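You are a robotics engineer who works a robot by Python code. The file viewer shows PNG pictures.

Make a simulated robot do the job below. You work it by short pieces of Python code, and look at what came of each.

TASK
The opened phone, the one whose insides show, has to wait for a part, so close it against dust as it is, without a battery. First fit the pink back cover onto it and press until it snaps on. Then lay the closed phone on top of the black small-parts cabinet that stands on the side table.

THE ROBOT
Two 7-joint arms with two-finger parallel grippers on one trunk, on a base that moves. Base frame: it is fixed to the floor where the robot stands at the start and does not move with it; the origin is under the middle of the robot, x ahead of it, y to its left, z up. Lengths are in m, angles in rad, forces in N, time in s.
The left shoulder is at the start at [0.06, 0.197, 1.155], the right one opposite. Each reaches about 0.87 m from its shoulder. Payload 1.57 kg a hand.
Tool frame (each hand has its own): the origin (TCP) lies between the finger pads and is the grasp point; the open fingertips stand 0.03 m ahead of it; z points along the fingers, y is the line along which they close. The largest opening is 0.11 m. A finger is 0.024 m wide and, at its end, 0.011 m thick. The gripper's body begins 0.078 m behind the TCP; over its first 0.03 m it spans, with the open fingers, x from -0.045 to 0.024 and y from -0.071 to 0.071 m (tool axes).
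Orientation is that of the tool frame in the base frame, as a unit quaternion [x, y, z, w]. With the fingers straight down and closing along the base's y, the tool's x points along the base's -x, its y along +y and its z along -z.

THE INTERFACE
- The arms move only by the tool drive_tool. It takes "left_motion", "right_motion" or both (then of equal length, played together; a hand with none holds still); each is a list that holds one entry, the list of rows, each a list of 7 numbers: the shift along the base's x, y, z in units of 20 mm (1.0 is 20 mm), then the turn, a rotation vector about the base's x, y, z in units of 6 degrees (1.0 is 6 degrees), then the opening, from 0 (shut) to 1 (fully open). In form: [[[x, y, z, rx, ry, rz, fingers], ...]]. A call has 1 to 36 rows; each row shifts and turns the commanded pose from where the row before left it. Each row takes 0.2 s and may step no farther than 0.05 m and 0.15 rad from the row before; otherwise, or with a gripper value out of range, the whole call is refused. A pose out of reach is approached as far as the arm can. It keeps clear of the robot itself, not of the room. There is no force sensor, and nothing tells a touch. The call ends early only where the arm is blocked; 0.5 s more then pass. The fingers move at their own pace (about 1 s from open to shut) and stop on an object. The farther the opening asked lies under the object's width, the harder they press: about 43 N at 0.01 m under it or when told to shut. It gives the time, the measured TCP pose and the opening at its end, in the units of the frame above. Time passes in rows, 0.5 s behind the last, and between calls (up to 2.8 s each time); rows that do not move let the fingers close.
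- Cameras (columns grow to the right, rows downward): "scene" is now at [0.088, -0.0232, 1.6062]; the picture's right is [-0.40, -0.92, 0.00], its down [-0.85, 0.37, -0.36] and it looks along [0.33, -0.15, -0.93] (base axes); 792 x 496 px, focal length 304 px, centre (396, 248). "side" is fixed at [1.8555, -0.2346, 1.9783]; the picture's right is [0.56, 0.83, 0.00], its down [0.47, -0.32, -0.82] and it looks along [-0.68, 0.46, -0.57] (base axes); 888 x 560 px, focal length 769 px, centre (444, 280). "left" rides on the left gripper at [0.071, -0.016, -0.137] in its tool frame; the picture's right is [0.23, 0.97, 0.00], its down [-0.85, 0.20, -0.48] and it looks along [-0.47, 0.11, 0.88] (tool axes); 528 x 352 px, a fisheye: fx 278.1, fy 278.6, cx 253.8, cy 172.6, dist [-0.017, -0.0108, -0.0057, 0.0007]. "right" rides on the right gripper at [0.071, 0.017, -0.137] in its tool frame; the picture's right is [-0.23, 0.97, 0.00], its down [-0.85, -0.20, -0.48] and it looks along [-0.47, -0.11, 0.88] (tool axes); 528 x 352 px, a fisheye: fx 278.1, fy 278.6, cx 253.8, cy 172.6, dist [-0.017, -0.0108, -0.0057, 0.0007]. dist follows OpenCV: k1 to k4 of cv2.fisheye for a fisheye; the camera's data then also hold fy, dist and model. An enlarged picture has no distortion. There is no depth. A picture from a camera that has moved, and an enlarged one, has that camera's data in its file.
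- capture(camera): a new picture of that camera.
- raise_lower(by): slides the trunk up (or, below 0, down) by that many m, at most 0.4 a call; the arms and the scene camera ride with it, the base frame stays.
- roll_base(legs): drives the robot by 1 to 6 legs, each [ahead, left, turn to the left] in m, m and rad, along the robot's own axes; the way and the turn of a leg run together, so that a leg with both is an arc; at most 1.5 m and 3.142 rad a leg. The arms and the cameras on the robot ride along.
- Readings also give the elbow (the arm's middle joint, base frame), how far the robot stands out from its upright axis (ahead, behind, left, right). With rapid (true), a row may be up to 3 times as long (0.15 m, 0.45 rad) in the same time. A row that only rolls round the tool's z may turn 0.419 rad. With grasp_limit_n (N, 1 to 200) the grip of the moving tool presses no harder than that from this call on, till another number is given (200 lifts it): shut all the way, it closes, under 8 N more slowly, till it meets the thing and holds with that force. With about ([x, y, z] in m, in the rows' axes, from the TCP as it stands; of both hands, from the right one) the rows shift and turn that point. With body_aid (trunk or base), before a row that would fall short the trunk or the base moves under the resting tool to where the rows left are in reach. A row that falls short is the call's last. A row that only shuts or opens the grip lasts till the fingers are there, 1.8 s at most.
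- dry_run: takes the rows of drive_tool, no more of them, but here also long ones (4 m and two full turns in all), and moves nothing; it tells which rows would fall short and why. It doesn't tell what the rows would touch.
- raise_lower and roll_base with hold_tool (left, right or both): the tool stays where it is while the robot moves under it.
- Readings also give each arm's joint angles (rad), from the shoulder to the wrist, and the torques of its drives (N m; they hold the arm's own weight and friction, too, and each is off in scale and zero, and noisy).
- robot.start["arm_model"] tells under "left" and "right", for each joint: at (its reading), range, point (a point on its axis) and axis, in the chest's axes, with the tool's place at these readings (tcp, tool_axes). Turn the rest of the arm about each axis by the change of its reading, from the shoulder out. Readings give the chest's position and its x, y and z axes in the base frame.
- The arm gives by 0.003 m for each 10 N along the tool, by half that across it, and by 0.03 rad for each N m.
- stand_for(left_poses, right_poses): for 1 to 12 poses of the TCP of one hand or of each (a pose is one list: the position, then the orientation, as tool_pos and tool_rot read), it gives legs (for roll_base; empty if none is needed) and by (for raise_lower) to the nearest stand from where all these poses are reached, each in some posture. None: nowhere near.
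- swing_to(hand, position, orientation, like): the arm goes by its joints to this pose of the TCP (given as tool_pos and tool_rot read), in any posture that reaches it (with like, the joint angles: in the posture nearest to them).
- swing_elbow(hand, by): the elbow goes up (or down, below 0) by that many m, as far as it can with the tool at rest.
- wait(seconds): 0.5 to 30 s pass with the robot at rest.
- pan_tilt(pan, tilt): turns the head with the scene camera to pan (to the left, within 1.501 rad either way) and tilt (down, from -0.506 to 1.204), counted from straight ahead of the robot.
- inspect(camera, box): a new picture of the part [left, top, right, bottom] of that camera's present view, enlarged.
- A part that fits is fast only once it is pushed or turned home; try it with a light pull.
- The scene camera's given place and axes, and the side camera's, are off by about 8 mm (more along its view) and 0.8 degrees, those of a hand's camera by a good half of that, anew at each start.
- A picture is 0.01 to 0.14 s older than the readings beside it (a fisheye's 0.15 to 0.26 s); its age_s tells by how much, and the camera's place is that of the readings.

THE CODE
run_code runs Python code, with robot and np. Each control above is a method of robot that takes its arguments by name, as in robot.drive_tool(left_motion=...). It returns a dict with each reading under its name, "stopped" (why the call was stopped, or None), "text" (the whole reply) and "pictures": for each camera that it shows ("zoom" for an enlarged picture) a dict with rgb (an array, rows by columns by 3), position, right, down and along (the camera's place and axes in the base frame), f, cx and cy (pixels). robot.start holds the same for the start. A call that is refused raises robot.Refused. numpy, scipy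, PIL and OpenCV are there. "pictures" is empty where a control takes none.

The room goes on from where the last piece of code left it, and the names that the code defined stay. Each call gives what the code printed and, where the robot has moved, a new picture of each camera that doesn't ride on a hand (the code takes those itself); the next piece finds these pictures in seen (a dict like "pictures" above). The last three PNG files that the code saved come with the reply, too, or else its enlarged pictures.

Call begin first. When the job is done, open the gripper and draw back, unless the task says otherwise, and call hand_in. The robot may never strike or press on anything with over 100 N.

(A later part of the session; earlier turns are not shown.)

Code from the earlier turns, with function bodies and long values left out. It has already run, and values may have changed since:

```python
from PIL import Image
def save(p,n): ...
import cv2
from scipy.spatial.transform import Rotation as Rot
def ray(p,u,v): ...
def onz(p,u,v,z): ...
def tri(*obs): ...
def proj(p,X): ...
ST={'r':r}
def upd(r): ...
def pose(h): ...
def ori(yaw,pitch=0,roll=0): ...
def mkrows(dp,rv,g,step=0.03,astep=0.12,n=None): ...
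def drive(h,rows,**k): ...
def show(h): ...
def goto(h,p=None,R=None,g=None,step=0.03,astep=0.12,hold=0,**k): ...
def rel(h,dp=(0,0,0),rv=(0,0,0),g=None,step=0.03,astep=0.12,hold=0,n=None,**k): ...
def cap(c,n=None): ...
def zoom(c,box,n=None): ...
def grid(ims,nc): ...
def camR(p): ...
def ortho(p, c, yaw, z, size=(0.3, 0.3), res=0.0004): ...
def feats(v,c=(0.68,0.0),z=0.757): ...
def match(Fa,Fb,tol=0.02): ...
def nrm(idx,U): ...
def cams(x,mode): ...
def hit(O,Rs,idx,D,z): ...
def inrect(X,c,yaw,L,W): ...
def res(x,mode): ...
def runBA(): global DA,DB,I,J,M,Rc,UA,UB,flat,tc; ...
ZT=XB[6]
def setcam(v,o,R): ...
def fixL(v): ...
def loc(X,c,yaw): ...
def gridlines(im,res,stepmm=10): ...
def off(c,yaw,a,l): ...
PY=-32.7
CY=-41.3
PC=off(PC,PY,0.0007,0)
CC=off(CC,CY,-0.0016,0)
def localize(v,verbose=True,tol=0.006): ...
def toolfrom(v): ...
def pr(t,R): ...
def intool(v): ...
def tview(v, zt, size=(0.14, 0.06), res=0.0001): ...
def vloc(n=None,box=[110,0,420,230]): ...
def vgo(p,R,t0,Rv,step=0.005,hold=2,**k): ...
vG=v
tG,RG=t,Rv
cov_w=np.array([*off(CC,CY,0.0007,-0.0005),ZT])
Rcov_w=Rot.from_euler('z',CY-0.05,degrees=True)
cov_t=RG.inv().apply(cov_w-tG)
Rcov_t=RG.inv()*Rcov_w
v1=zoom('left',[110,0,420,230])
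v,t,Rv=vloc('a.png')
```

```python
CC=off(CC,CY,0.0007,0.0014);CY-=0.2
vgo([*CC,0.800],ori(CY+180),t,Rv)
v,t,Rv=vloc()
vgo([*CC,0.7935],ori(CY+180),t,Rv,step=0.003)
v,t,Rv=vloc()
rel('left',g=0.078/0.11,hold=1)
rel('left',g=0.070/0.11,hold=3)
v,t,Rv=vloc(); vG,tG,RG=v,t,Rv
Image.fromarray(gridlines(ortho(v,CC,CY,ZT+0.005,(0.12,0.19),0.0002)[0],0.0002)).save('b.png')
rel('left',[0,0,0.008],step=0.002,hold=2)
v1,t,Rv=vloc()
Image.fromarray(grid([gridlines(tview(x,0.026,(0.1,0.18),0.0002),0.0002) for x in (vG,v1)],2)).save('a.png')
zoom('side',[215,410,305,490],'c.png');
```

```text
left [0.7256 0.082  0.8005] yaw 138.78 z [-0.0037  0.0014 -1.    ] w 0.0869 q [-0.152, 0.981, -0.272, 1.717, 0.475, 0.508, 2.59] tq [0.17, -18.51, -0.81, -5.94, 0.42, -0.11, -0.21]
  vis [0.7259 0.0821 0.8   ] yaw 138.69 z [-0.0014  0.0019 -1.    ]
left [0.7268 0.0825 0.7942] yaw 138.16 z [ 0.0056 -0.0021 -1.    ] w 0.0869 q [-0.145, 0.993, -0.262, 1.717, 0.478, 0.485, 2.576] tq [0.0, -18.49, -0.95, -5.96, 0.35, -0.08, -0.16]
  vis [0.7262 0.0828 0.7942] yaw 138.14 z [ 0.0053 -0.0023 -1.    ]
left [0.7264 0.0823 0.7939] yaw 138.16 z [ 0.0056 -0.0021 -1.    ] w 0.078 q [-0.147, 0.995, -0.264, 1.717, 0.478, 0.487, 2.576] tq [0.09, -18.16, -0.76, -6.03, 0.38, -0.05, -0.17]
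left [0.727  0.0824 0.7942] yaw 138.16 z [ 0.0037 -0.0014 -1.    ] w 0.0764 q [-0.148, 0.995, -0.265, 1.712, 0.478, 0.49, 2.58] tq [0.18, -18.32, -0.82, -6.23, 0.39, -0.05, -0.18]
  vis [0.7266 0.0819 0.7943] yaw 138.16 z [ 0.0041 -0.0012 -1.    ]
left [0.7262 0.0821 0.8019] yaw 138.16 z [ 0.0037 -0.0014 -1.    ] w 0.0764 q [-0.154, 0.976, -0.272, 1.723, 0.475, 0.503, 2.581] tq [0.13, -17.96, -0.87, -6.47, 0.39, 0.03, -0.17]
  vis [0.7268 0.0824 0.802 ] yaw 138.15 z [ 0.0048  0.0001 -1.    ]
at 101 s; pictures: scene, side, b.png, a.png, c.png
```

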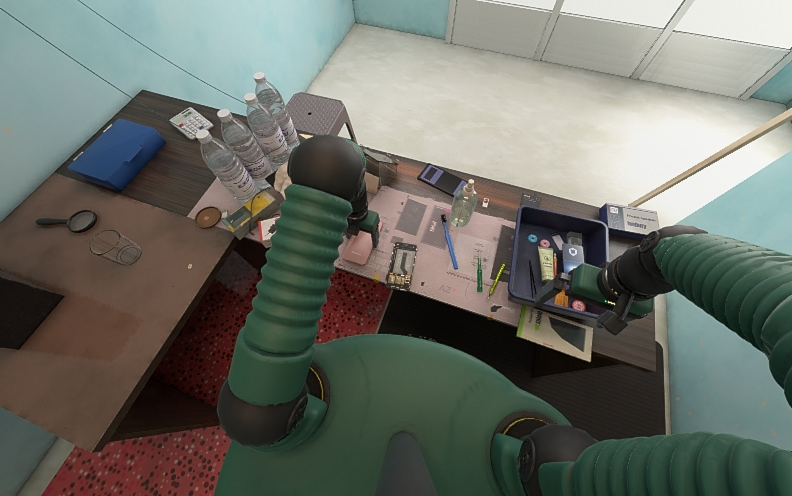

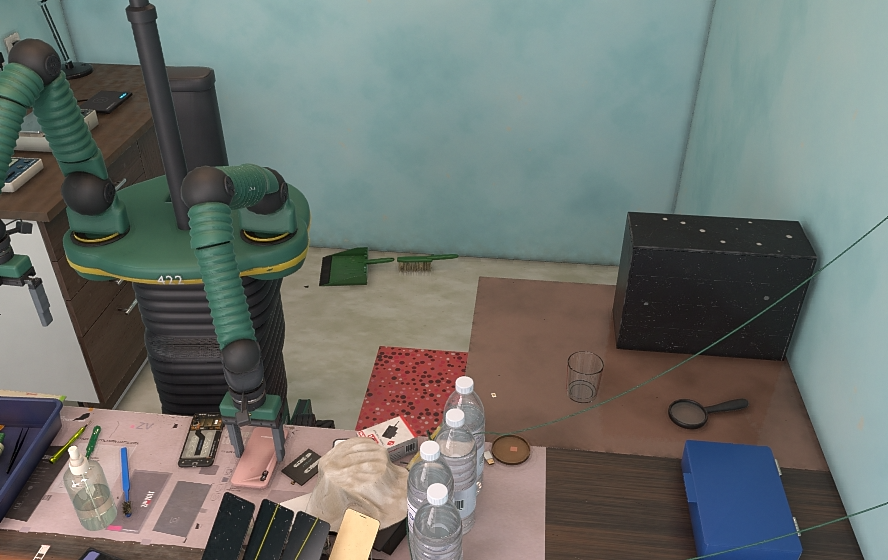

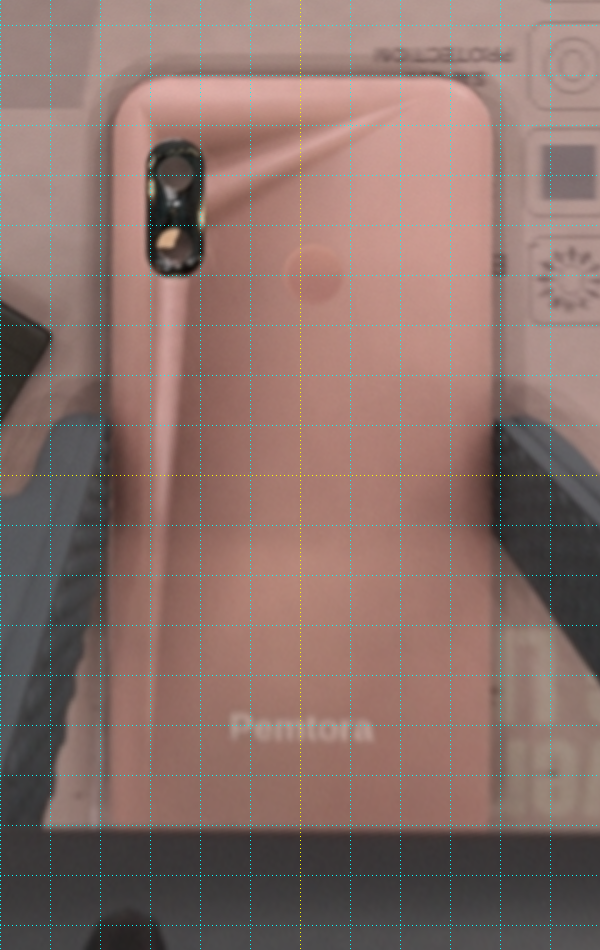

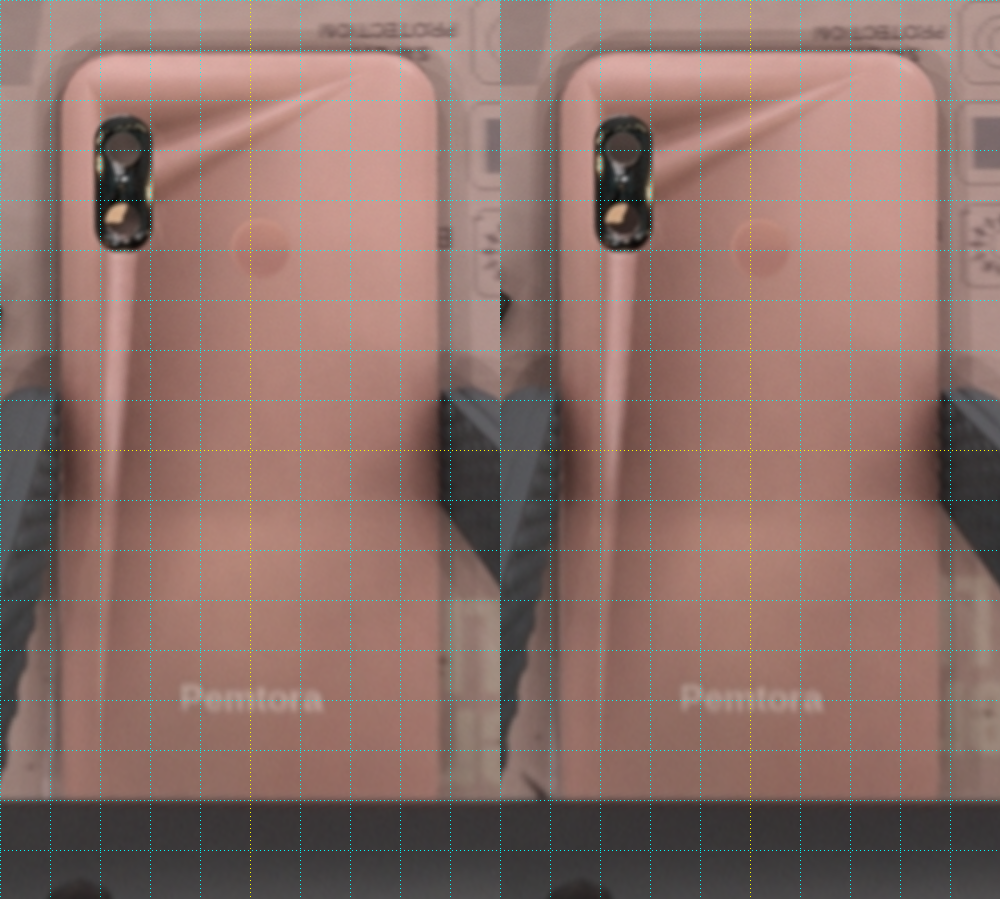

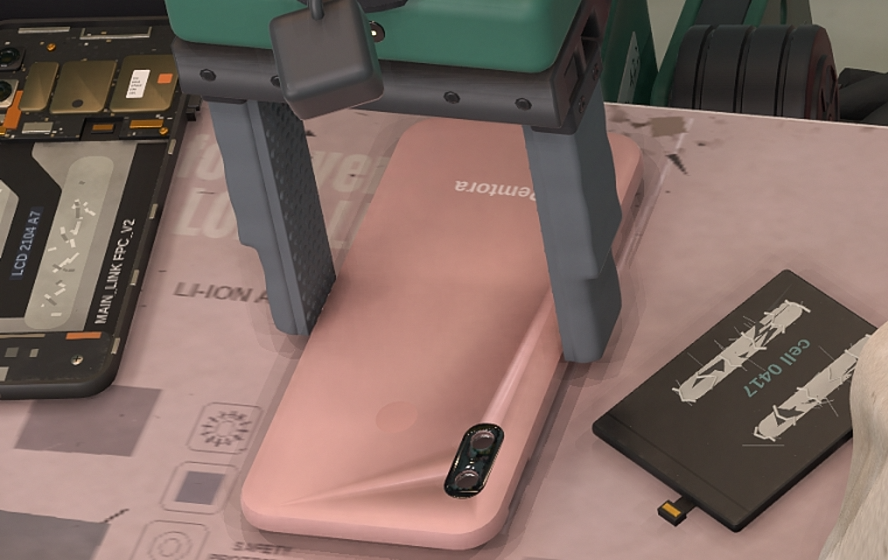

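```python
cov_w=np.array([*off(CC,CY,0.0007,-0.0003),ZT]); Rcov_w=Rot.from_euler('z',CY-0.15,degrees=True)
cov_t=RG.inv().apply(cov_w-tG); Rcov_t=RG.inv()*Rcov_w; print(cov_t,Rcov_t.as_matrix())
rel('left',[0,0,0.02],step=0.004,hold=1)
v1=zoom('left',[110,0,420,230])
def diff(a,b):
    A=cv2.cvtColor(tview(a,0.026,(0.1,0.18),0.0002),cv2.COLOR_RGB2GRAY);B=cv2.cvtColor(tview(b,0.026,(0.1,0.18),0.0002),cv2.COLOR_RGB2GRAY)
    out=[]
    for (x0,y0,x1,y1) in [(80,100,170,270),(170,675,335,720)]:
        m=cv2.matchTemplate(B[max(y0-40,0):y1+40,max(x0-40,0):x1+40],A[y0:y1,x0:x1],cv2.TM_CCOEFF_NORMED);_,mx,_,l=cv2.minMaxLoc(m)
        out.append((round(mx,2),(l[0]-40)*0.2,(l[1]-40)*0.2))
    return out
d=diff(vG,v1);print(d)
if d[0][0]>0.8 and abs(d[0][2])<1:
    goto('left',[0.70,0.045,0.828],ori(110),step=0.01,astep=0.08)
    goto('left',[0.665,0.035,0.828],ori(50),step=0.01,astep=0.08)
    print(diff(vG,zoom('left',[110,0,420,230])))
    goto('left',[0.63,0.015,0.828],ori(0),step=0.01,astep=0.08)
    goto('left',[*PC,0.822],ori(PY),step=0.01,astep=0.08,hold=3)
v,t,Rv=vloc('a.png');print(diff(vG,v))
zoom('side',[150,395,250,480],'c.png');
```

```text
[0.0005 0.0002 0.0325] [[ 1.     -0.0033  0.0039]
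 [-0.0033 -1.     -0.0019]
 [ 0.0039  0.0019 -1.    ]]
left [0.7271 0.0821 0.8214] yaw 138.16 z [ 0.0037 -0.0014 -1.    ] w 0.0764 q [-0.168, 0.927, -0.293, 1.742, 0.466, 0.534, 2.588] tq [0.54, -18.13, -1.02, -6.27, 0.38, 0.03, -0.22]
[(1.0, 0.0, 0.0), (0.99, 0.0, 0.0)]
left [0.6993 0.0435 0.8297] yaw 110.11 z [-0.0016  0.0011 -1.    ] w 0.0764 q [-0.206, 0.892, -0.208, 1.752, 0.323, 0.529, 2.311] tq [0.23, -18.18, -0.64, -6.26, 0.45, 0.06, -0.17]
left [0.6656 0.0353 0.8264] yaw 50.21 z [-0.0071  0.0011 -1.    ] w 0.0764 q [-0.077, 0.848, 0.037, 1.843, -0.058, 0.457, 1.621] tq [0.49, -17.3, 1.42, -6.23, 0.45, 0.02, -0.21]
[(0.7, 0.2, 0.0), (0.89, 0.0, 0.0)]
left [0.6289 0.0166 0.8282] yaw -0.11 z [-0.004 -0.004 -1.   ] w 0.0764 q [-0.03, 0.833, 0.201, 1.901, -0.339, 0.44, 1.066] tq [-0.03, -16.48, 2.01, -5.86, 0.33, 0.0, -0.17]
left [0.605  0.003  0.8202] yaw -32.41 z [ 0.0006  0.0019 -1.    ] w 0.0764 q [-0.007, 0.86, 0.314, 1.922, -0.572, 0.447, 0.771] tq [0.03, -16.85, 2.71, -5.77, 0.41, -0.05, -0.15]
  vis [0.6048 0.0036 0.8213] yaw -32.31 z [-0.002  -0.0009 -1.    ]
[(0.73, 0.0, -0.4), (0.93, 0.0, 0.2)]
at 112 s; pictures: scene, side, a.png, c.png
```

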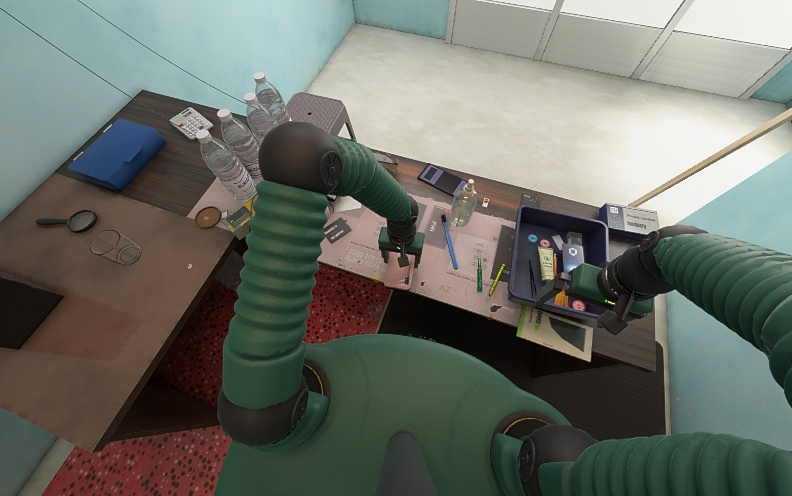

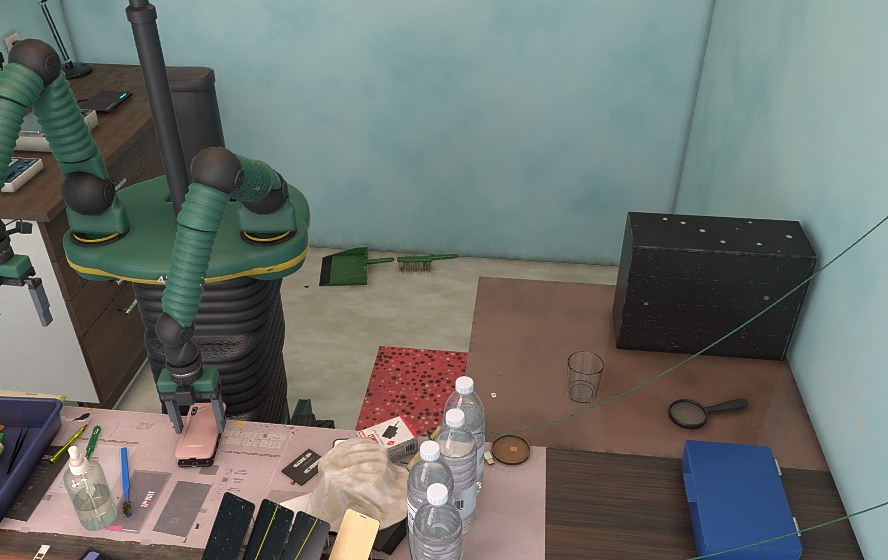

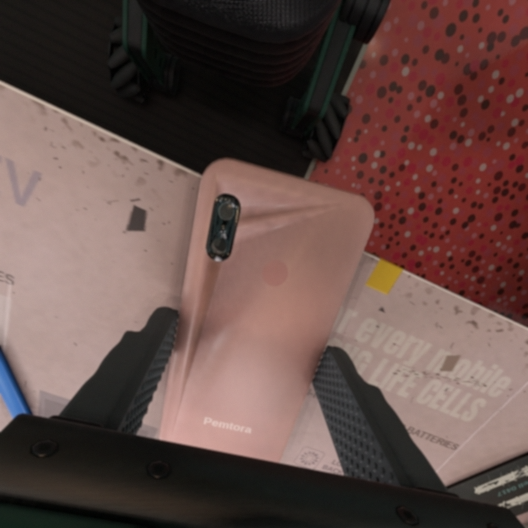

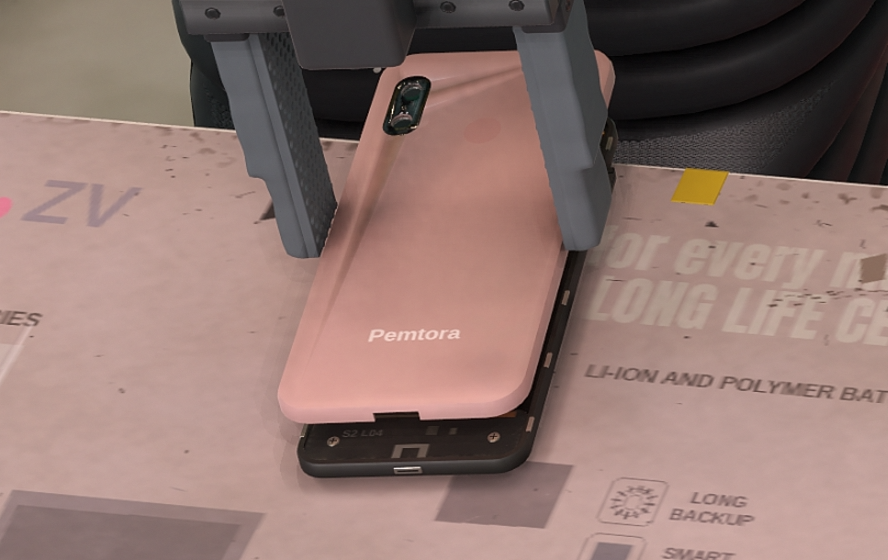

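```python
PC=off(PC,PY,0,0.00015)
Rcov_goal=Rot.from_euler('z',PY+180,degrees=True)
Rtool_goal=Rcov_goal*Rcov_t.inv()
def toolgoal(h): return np.array([*PC,ZT+h])-Rtool_goal.apply(cov_t)
def coverr(t,Rv):
    c=t+Rv.apply(cov_t);Rr=Rv*Rcov_t
    e=Rcov_goal.inv().apply(c-np.array([*PC,ZT]));a=(Rcov_goal.inv()*Rr).as_rotvec(degrees=True)
    print('   cover err mm',e*1000,'deg',a);return e,a
coverr(t,Rv)
vgo(toolgoal(0.016),Rtool_goal,t,Rv,step=0.003);v,t,Rv=vloc();coverr(t,Rv)
vgo(toolgoal(0.0105),Rtool_goal,t,Rv,step=0.002);v,t,Rv=vloc('a.png');coverr(t,Rv)
zoom('side',[160,405,240,475],'c.png');zoom('scene',[370,235,435,300],'b.png');
```

```text
cover err mm [ 0.8097 -1.1179 26.9841] deg [-0.0063  0.152   0.5761]
left [0.6036 0.0005 0.8096] yaw -33.24 z [-0.0033  0.0031 -1.    ] w 0.0764 q [-0.026, 0.894, 0.3, 1.904, -0.585, 0.433, 0.771] tq [-0.1, -16.41, 2.91, -5.96, 0.36, 0.05, -0.22]
  vis [0.6037 0.0016 0.8105] yaw -32.83 z [-0.0027  0.0018 -1.    ]
   cover err mm [ 0.708   1.0704 16.2601] deg [-0.1097  0.0356  0.0629]
left [0.6055 0.0005 0.8044] yaw -33.24 z [-0.0033  0.0031 -1.    ] w 0.0764 q [-0.026, 0.908, 0.293, 1.897, -0.588, 0.424, 0.768] tq [0.08, -17.45, 2.76, -5.53, 0.4, -0.01, -0.18]
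  vis [0.6051 0.0027 0.8048] yaw -33.27 z [-0.0027  0.003  -1.    ]
   cover err mm [ 0.0761 -0.5818 10.5017] deg [-0.1676  0.     -0.3765]
at 115 s; pictures: scene, side, a.png, c.png, b.png
```

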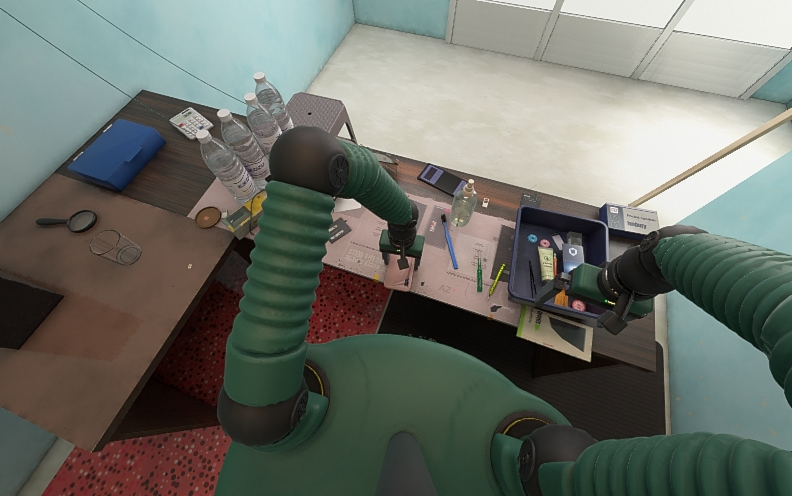

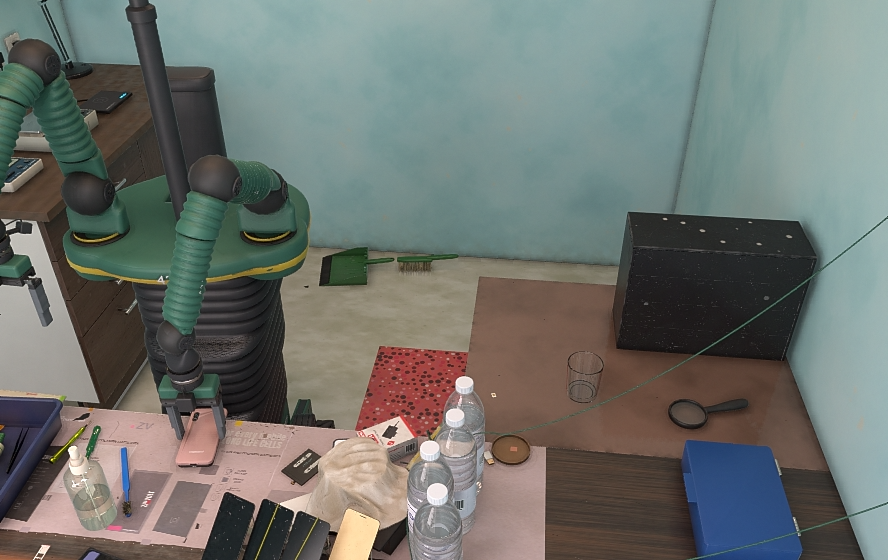

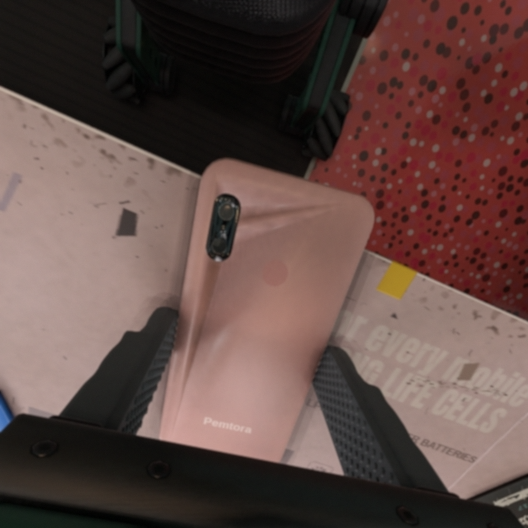

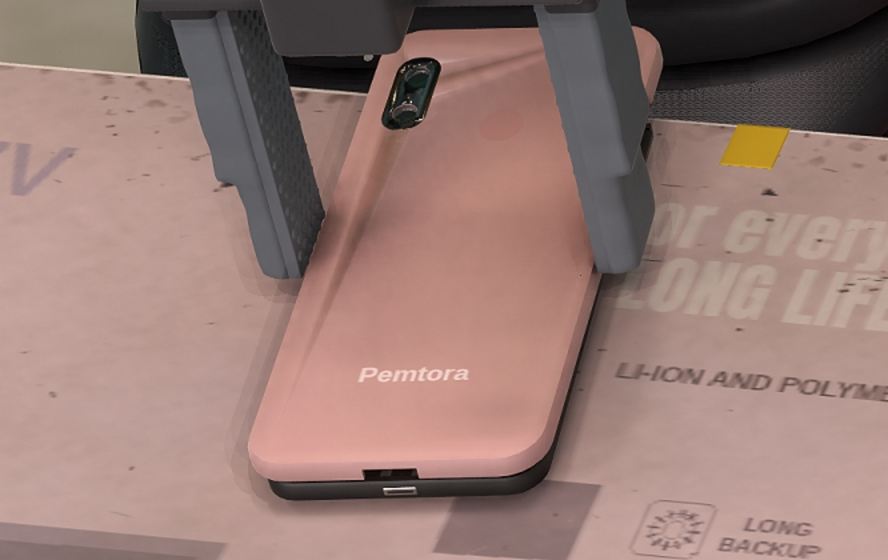

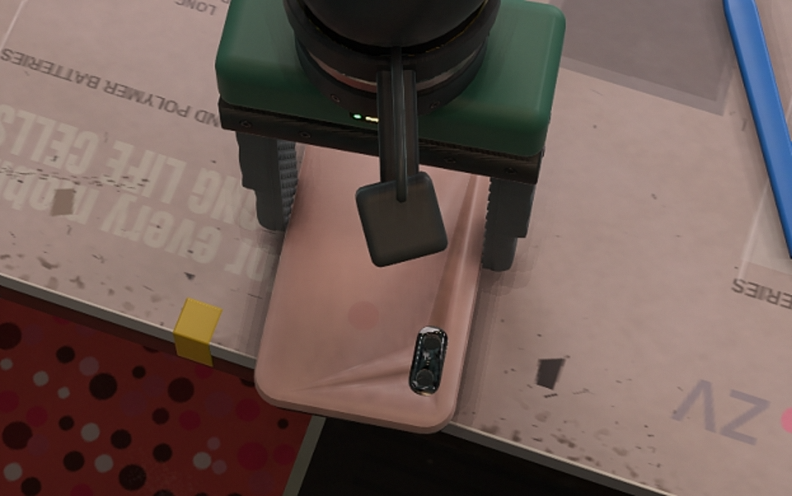

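```python
def trim(h,gain=0.8):
    global v,t,Rv
    dp=toolgoal(h)-t;dp[:2]*=gain
    rv=np.degrees((Rtool_goal*Rv.inv()).as_rotvec())*gain
    rel('left',dp,rv,step=0.001,hold=2);v,t,Rv=vloc();return coverr(t,Rv)
e,a=trim(0.009)
for i in range(3):
    if np.hypot(e[0],e[1])<0.00045 and abs(a[2])<0.25: break
    e,a=trim(0.009,0.7)
zoom('side',[160,405,240,475],'c.png');
```

```text
left [0.6056 0.0009 0.8036] yaw -32.77 z [-0.005  -0.0027 -1.    ] w 0.0764 q [-0.021, 0.911, 0.295, 1.895, -0.583, 0.419, 0.768] tq [0.49, -17.25, 2.99, -5.96, 0.47, 0.07, -0.21]
  vis [0.6044 0.0018 0.8035] yaw -32.74 z [-0.0071 -0.0018 -1.    ]
   cover err mm [0.2052 0.7382 9.2283] deg [ 0.1978 -0.0673  0.1455]
left [0.6057 0.0008 0.8036] yaw -32.77 z [-0.005  -0.0027 -1.    ] w 0.0764 q [-0.021, 0.911, 0.295, 1.895, -0.583, 0.419, 0.768] tq [0.19, -17.03, 2.74, -5.68, 0.39, 0.0, -0.17]
  vis [0.6053 0.002  0.804 ] yaw -32.75 z [-0.0065 -0.0019 -1.    ]
   cover err mm [-0.3823  0.1022  9.7567] deg [ 0.1823 -0.0327  0.1409]
at 116 s; pictures: scene, side, c.png
```

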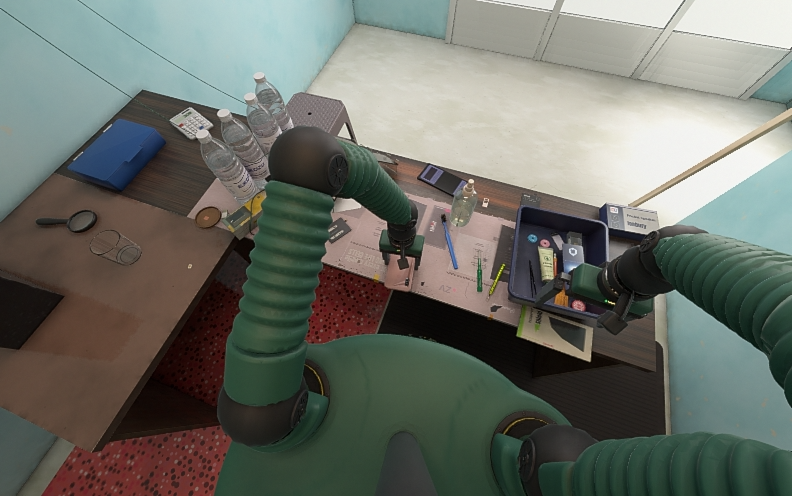

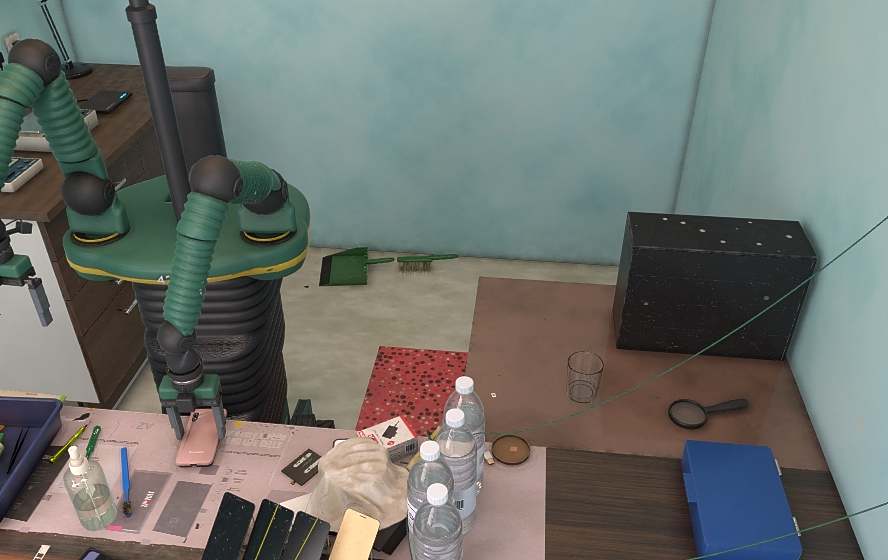

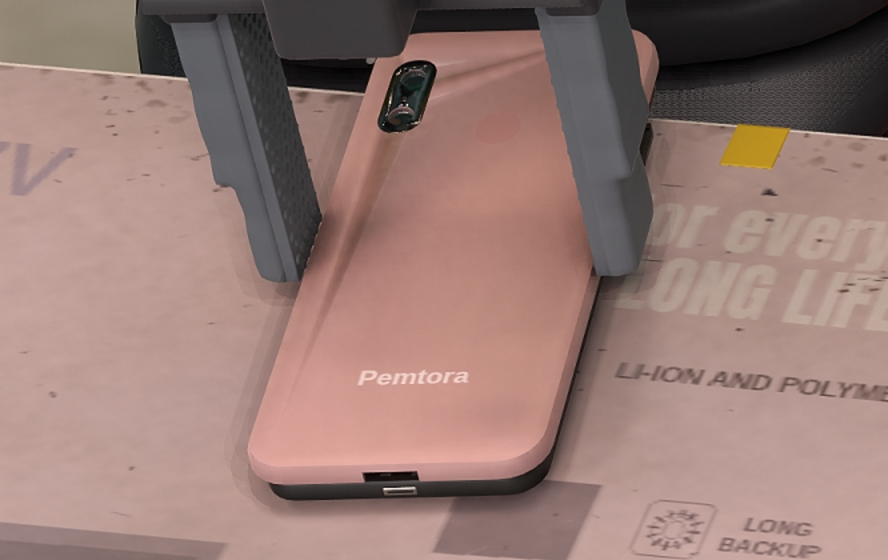

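```python
for i in range(4):
    rel('left',[0,0,-0.002],step=0.001,hold=2);v,t,Rv=vloc();e,a=coverr(t,Rv);print('   slip',diff(vG,v))
    if ST['r']['left_joint torques'][1]>-15.3 or np.hypot(e[0],e[1])>0.0012: break
zoom('side',[160,405,240,475],'c.png');
```

```text
left [0.6049 0.0006 0.802 ] yaw -32.77 z [-0.005  -0.0027 -1.    ] w 0.0764 q [-0.023, 0.918, 0.291, 1.892, -0.585, 0.415, 0.77] tq [-0.05, -17.49, 2.77, -5.38, 0.37, -0.07, -0.16]
  vis [0.6057 0.0018 0.8016] yaw -32.76 z [-0.0061 -0.0037 -1.    ]
   cover err mm [-0.855   0.0662  7.3112] deg [0.259  0.0416 0.1324]
   slip [(0.74, 0.0, -0.4), (0.92, 0.0, 0.2)]
left [0.6073 0.0017 0.7995] yaw -32.77 z [-0.005  -0.0027 -1.    ] w 0.0764 q [-0.023, 0.923, 0.291, 1.888, -0.585, 0.415, 0.768] tq [-0.12, -17.45, 2.55, -5.63, 0.36, -0.14, -0.14]
  vis [0.6065 0.0021 0.8   ] yaw -32.74 z [-0.0071 -0.0025 -1.    ]
   cover err mm [-1.3221 -0.6256  5.7608] deg [ 0.2304 -0.0453  0.1476]
   slip [(0.74, 0.0, -0.4), (0.93, 0.0, 0.2)]
at 118 s; pictures: scene, side, c.png
```

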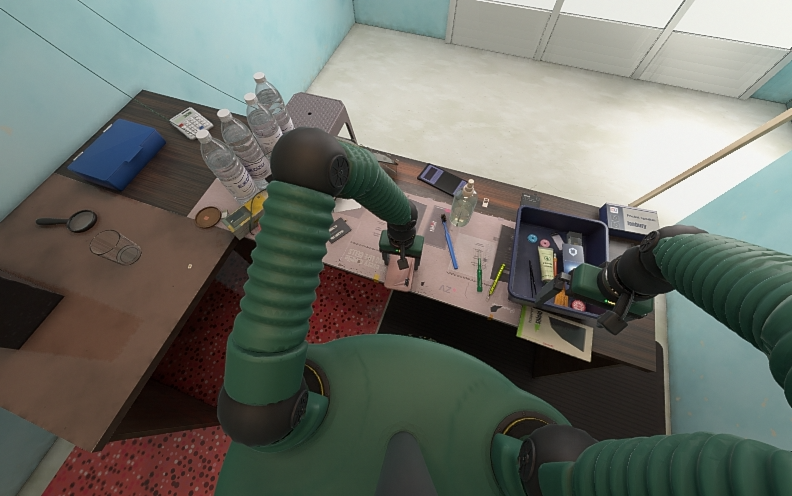

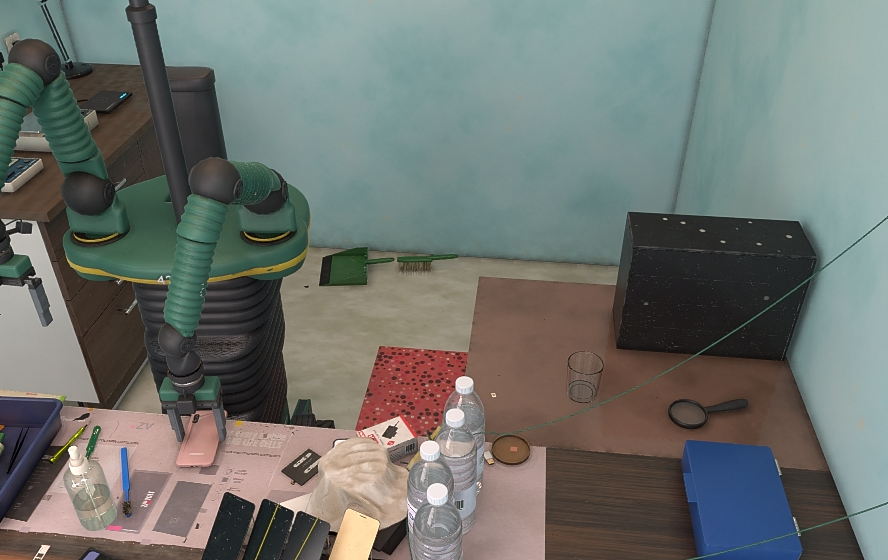

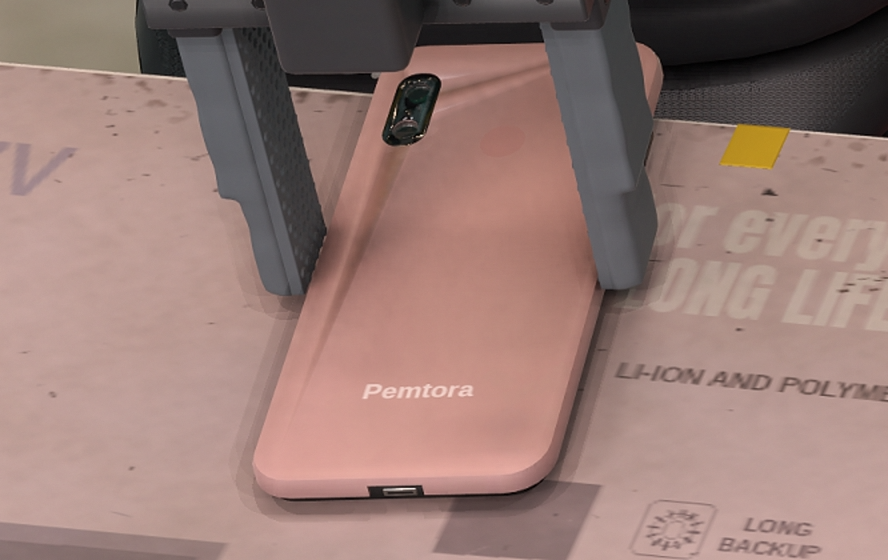

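```python
e,a=trim(0.0058,0.8)
for h in [0.0042,0.0028,0.0015]:
    e,a=trim(h,0.7);print('   slip',diff(vG,v))
    if ST['r']['left_joint torques'][1]>-15.3 or np.hypot(e[0],e[1])>0.0012: break
zoom('side',[160,405,240,475],'c.png');zoom('scene',[370,235,435,300],'b.png');
```

```text
left [ 0.6048 -0.0001  0.7989] yaw -33.35 z [ 0.0027 -0.005  -1.    ] w 0.0764 q [-0.035, 0.918, 0.281, 1.899, -0.593, 0.4, 0.775] tq [0.44, -16.75, 2.77, -5.78, 0.41, 0.02, -0.18]
  vis [0.6046 0.002  0.7997] yaw -33.31 z [ 0.0012 -0.0043 -1.    ]
   cover err mm [-0.0497  0.4026  5.3743] deg [ 0.0616  0.4138 -0.4221]
left [0.6048 0.0001 0.7985] yaw -32.77 z [-0.0035  0.0094 -0.9999] w 0.0764 q [-0.037, 0.925, 0.283, 1.885, -0.585, 0.422, 0.777] tq [0.18, -17.07, 2.74, -5.54, 0.35, -0.07, -0.17]
  vis [0.6048 0.0022 0.7992] yaw -32.72 z [-0.0035  0.0074 -1.    ]
   cover err mm [ 0.1557 -0.161   4.9498] deg [-0.3563 -0.1751  0.1672]
   slip [(0.74, 0.0, -0.2), (0.93, 0.0, 0.2)]
left [0.6047 0.0011 0.7962] yaw -32.77 z [-0.0063 -0.0002 -1.    ] w 0.0764 q [-0.03, 0.934, 0.284, 1.885, -0.586, 0.408, 0.77] tq [0.13, -17.11, 2.73, -5.52, 0.39, 0.03, -0.18]
  vis [0.6053 0.0023 0.7959] yaw -32.77 z [-0.0083  0.0015 -1.    ]
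   cover err mm [-0.0916 -0.2432  1.5801] deg [ 0.0754 -0.223   0.1183]
   slip [(0.74, 0.0, -0.4), (0.92, 0.0, 0.2)]
left [0.6045 0.0009 0.7936] yaw -32.77 z [-0.0006 -0.0019 -1.    ] w 0.0764 q [-0.04, 0.93, 0.274, 1.892, -0.59, 0.398, 0.78] tq [0.57, -16.76, 2.82, -5.74, 0.43, 0.03, -0.22]
  vis [0.6045 0.0023 0.7955] yaw -32.80 z [-0.0013 -0.0008 -1.    ]
   cover err mm [0.2506 0.1368 1.244 ] deg [-0.0296  0.1829  0.0865]
   slip [(0.76, 0.0, -0.4), (0.92, 0.0, 0.2)]
at 122 s; pictures: scene, side, c.png, b.png
```

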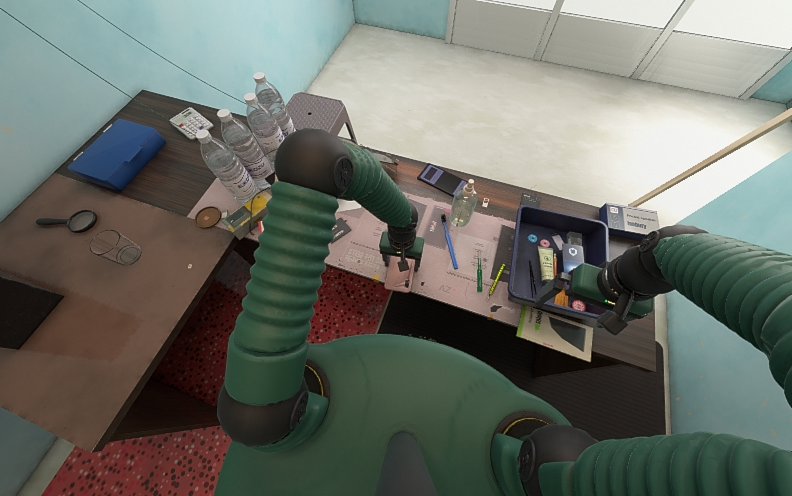

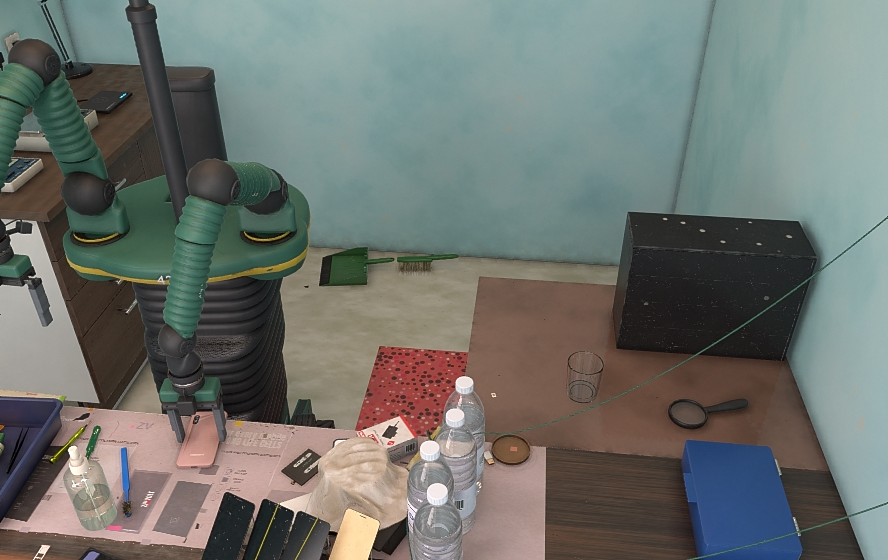

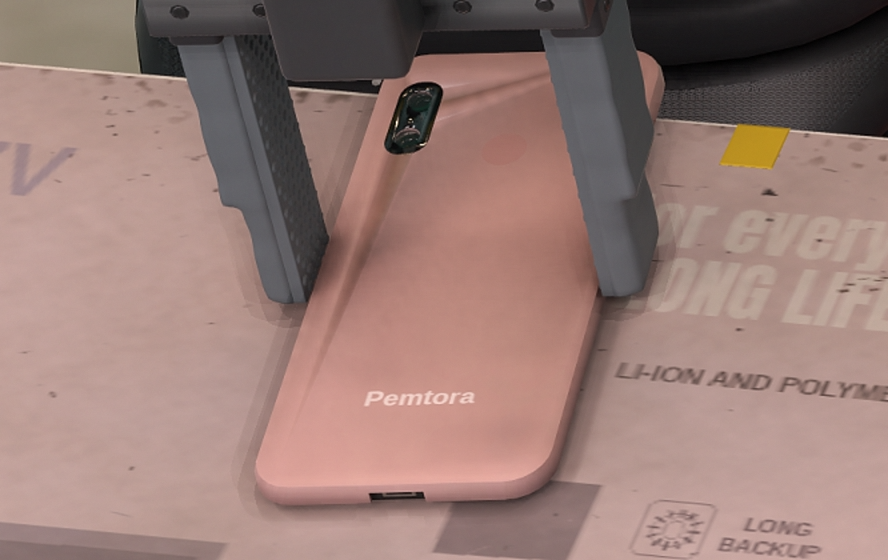

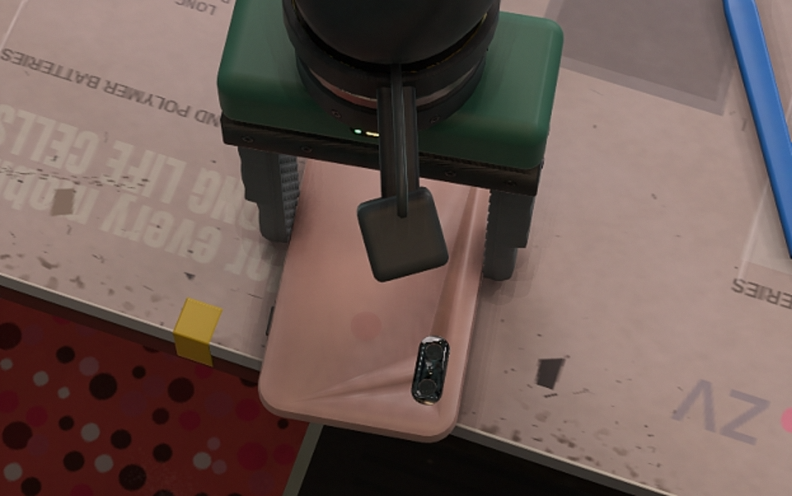

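```python
rel('left',[0,0,-0.0012],step=0.0006,hold=2);v,t,Rv=vloc();e,a=coverr(t,Rv);print('   slip',diff(vG,v))
rel('left',g=0.85,hold=2)
rel('left',[0,0,0.04],step=0.008,hold=2)
v,t,Rv=vloc()
Image.fromarray(gridlines(ortho(v,PC,PY,ZT+0.006,(0.12,0.19),0.0002)[0],0.0002)).save('a.png')
S0=zoom('side',[160,405,240,475],'c.png');C0=zoom('scene',[370,235,435,300],'b.png');
```

```text
left [0.6044 0.0006 0.7952] yaw -32.77 z [-0.003  -0.0033 -1.    ] w 0.0764 q [-0.038, 0.934, 0.278, 1.887, -0.588, 0.401, 0.777] tq [-0.24, -16.85, 2.26, -4.97, 0.37, -0.01, -0.17]
  vis [0.6047 0.0016 0.7954] yaw -32.81 z [-0.002  -0.0011 -1.    ]
   cover err mm [-0.2364  0.6706  1.0949] deg [0.0059 0.1579 0.077 ]
   slip [(0.76, 0.0, -0.4), (0.92, 0.0, 0.2)]
left [ 0.6039 -0.0001  0.7941] yaw -33.35 z [-0.0038  0.0011 -1.    ] w 0.0934 q [-0.037, 0.935, 0.279, 1.885, -0.592, 0.403, 0.771] tq [0.16, -17.15, 2.58, -5.49, 0.38, -0.02, -0.19]
left [0.6052 0.0026 0.8344] yaw -33.24 z [-0.0038  0.0011 -1.    ] w 0.0934 q [0.007, 0.827, 0.332, 1.93, -0.548, 0.473, 0.733] tq [0.42, -17.0, 2.76, -5.69, 0.35, -0.08, -0.21]
  vis [0.6046 0.0025 0.8344] yaw -33.23 z [-0.0061 -0.002  -1.    ]
at 126 s; pictures: scene, side, a.png, c.png, b.png
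```

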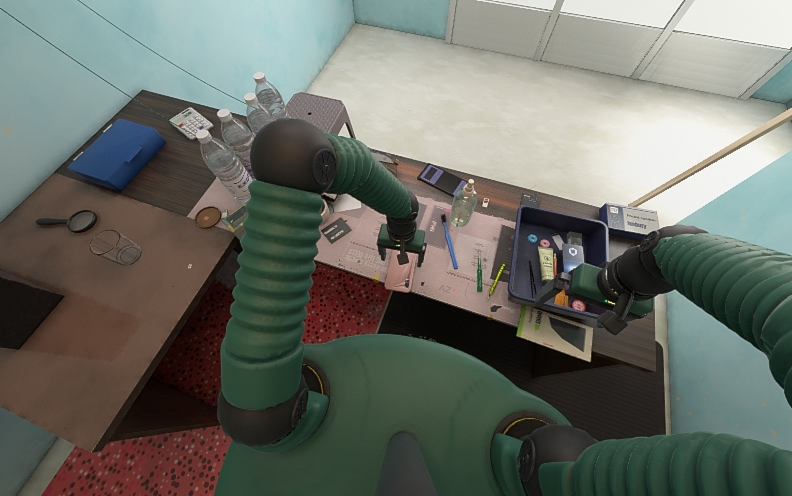

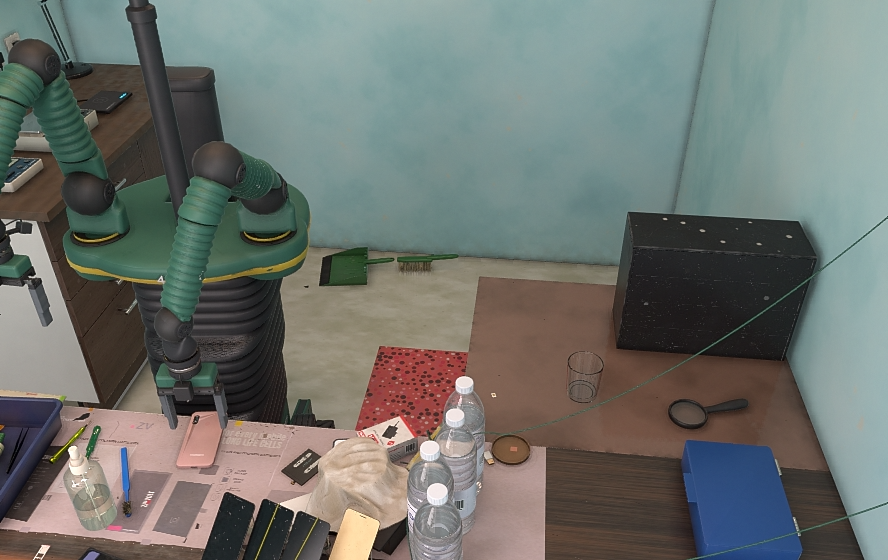

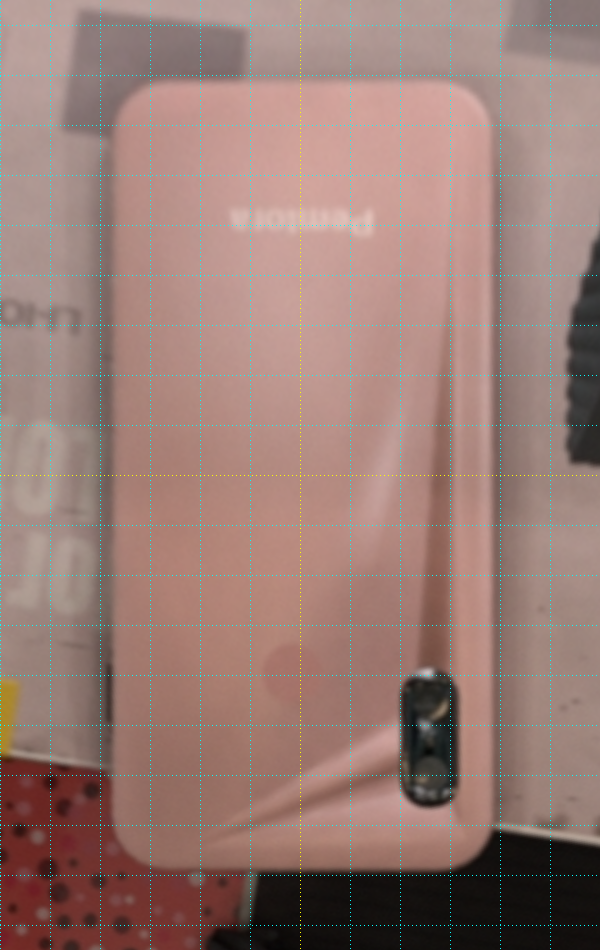

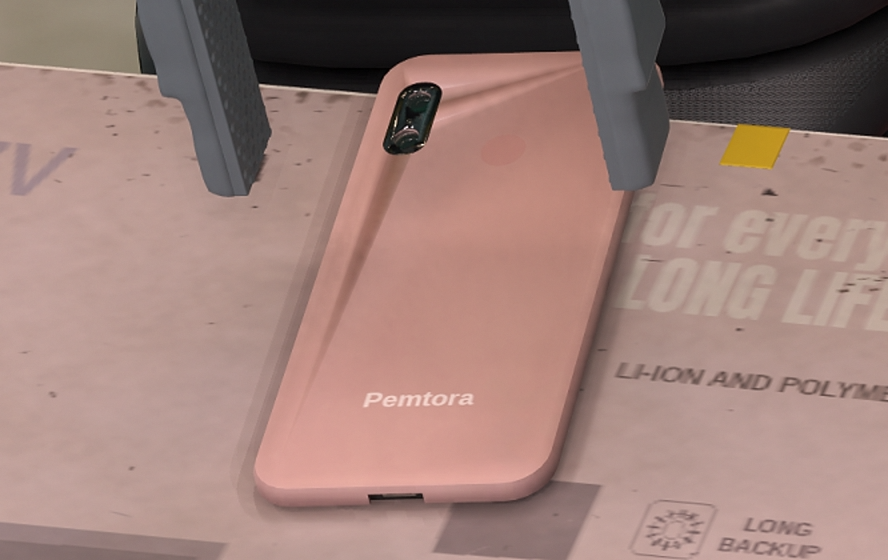

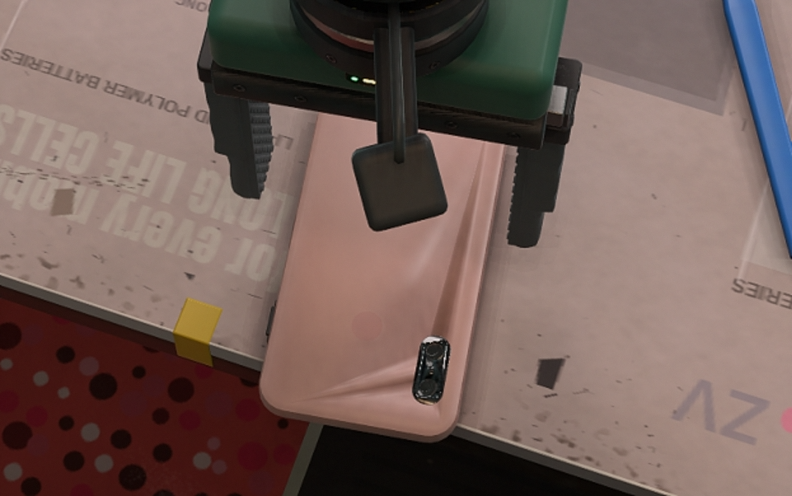

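```python
AM=robot.start['arm_model']['left']
def jac(r):
    q=np.array(r['left_joint angles'])-np.array(AM['at'])
    P=np.array(AM['point'],float);A=np.array(AM['axis'],float);T=np.array(AM['tcp'],float)
    for i in range(7):
        R=Rot.from_rotvec(A[i]/np.linalg.norm(A[i])*q[i]);c=P[i].copy()
        P[i+1:]=R.apply(P[i+1:]-c)+c if i<6 else P[i+1:]
        if i<6:A[i+1:]=R.apply(A[i+1:])
        T=R.apply(T-c)+c
    C=np.array(r['chest axes']).T
    return (C@np.cross(A,T-P).T)
def force(tq0):
    r=ST['r'];Jv=jac(r);d=np.array(r['left_joint torques'])-tq0
    f=np.linalg.lstsq(Jv.T,-d,rcond=None)[0];print('   est force on tool N',f.round(1));return f
rel('left',g=0.03,hold=1)
v,t,Rv=vloc()
vgo([*PC,0.805],ori(PY),t,Rv,step=0.006);v,t,Rv=vloc()
tq0=np.array(ST['r']['left_joint torques'])
SS=[zoom('side',[170,445,225,475])]
for dz in [0.006,0.004]:
    rel('left',[0,0,-dz],step=0.001,hold=2);force(tq0);v,t,Rv=vloc()
    SS.append(zoom('side',[170,445,225,475]))
Image.fromarray(grid([s['rgb'][150:480] for s in SS],1)).save('a.png')
```

```text
left [0.6048 0.0023 0.8342] yaw -33.24 z [ 0.0006  0.0019 -1.    ] w 0.004 q [0.002, 0.827, 0.328, 1.93, -0.55, 0.471, 0.738] tq [0.18, -16.37, 2.79, -6.04, 0.37, 0.01, -0.21]
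  vis [0.6042 0.0027 0.834 ] yaw -33.24 z [-0.0028 -0.0006 -1.    ]
left [0.6038 0.0009 0.8044] yaw -32.63 z [-0.0014  0.0025 -1.    ] w 0.004 q [-0.035, 0.904, 0.283, 1.899, -0.567, 0.419, 0.761] tq [-0.27, -17.43, 2.39, -5.42, 0.35, -0.09, -0.14]
  vis [0.6055 0.0018 0.8058] yaw -32.75 z [-0.0022  0.0001 -1.    ]
left [0.6037 0.0004 0.8002] yaw -32.63 z [-0.0014  0.0025 -1.    ] w 0.004 q [-0.044, 0.918, 0.274, 1.894, -0.569, 0.408, 0.766] tq [-0.28, -16.59, 2.37, -5.9, 0.4, -0.02, -0.14]
   est force on tool N [-0.8  1.1  3.1]
  vis [0.6048 0.0022 0.8007] yaw -32.72 z [-0.002   0.0015 -1.    ]
left [0.6043 0.0011 0.7985] yaw -32.63 z [ 0.  0. -1.] w 0.004 q [-0.045, 0.922, 0.269, 1.894, -0.572, 0.401, 0.766] tq [0.35, -14.8, 2.0, -4.68, 0.38, 0.1, -0.19]
   est force on tool N [-0.4 -0.3  6.6]
  vis [0.6044 0.0024 0.7984] yaw -32.71 z [ 0.0003 -0.     -1.    ]
at 132 s; pictures: scene, side, a.png
```

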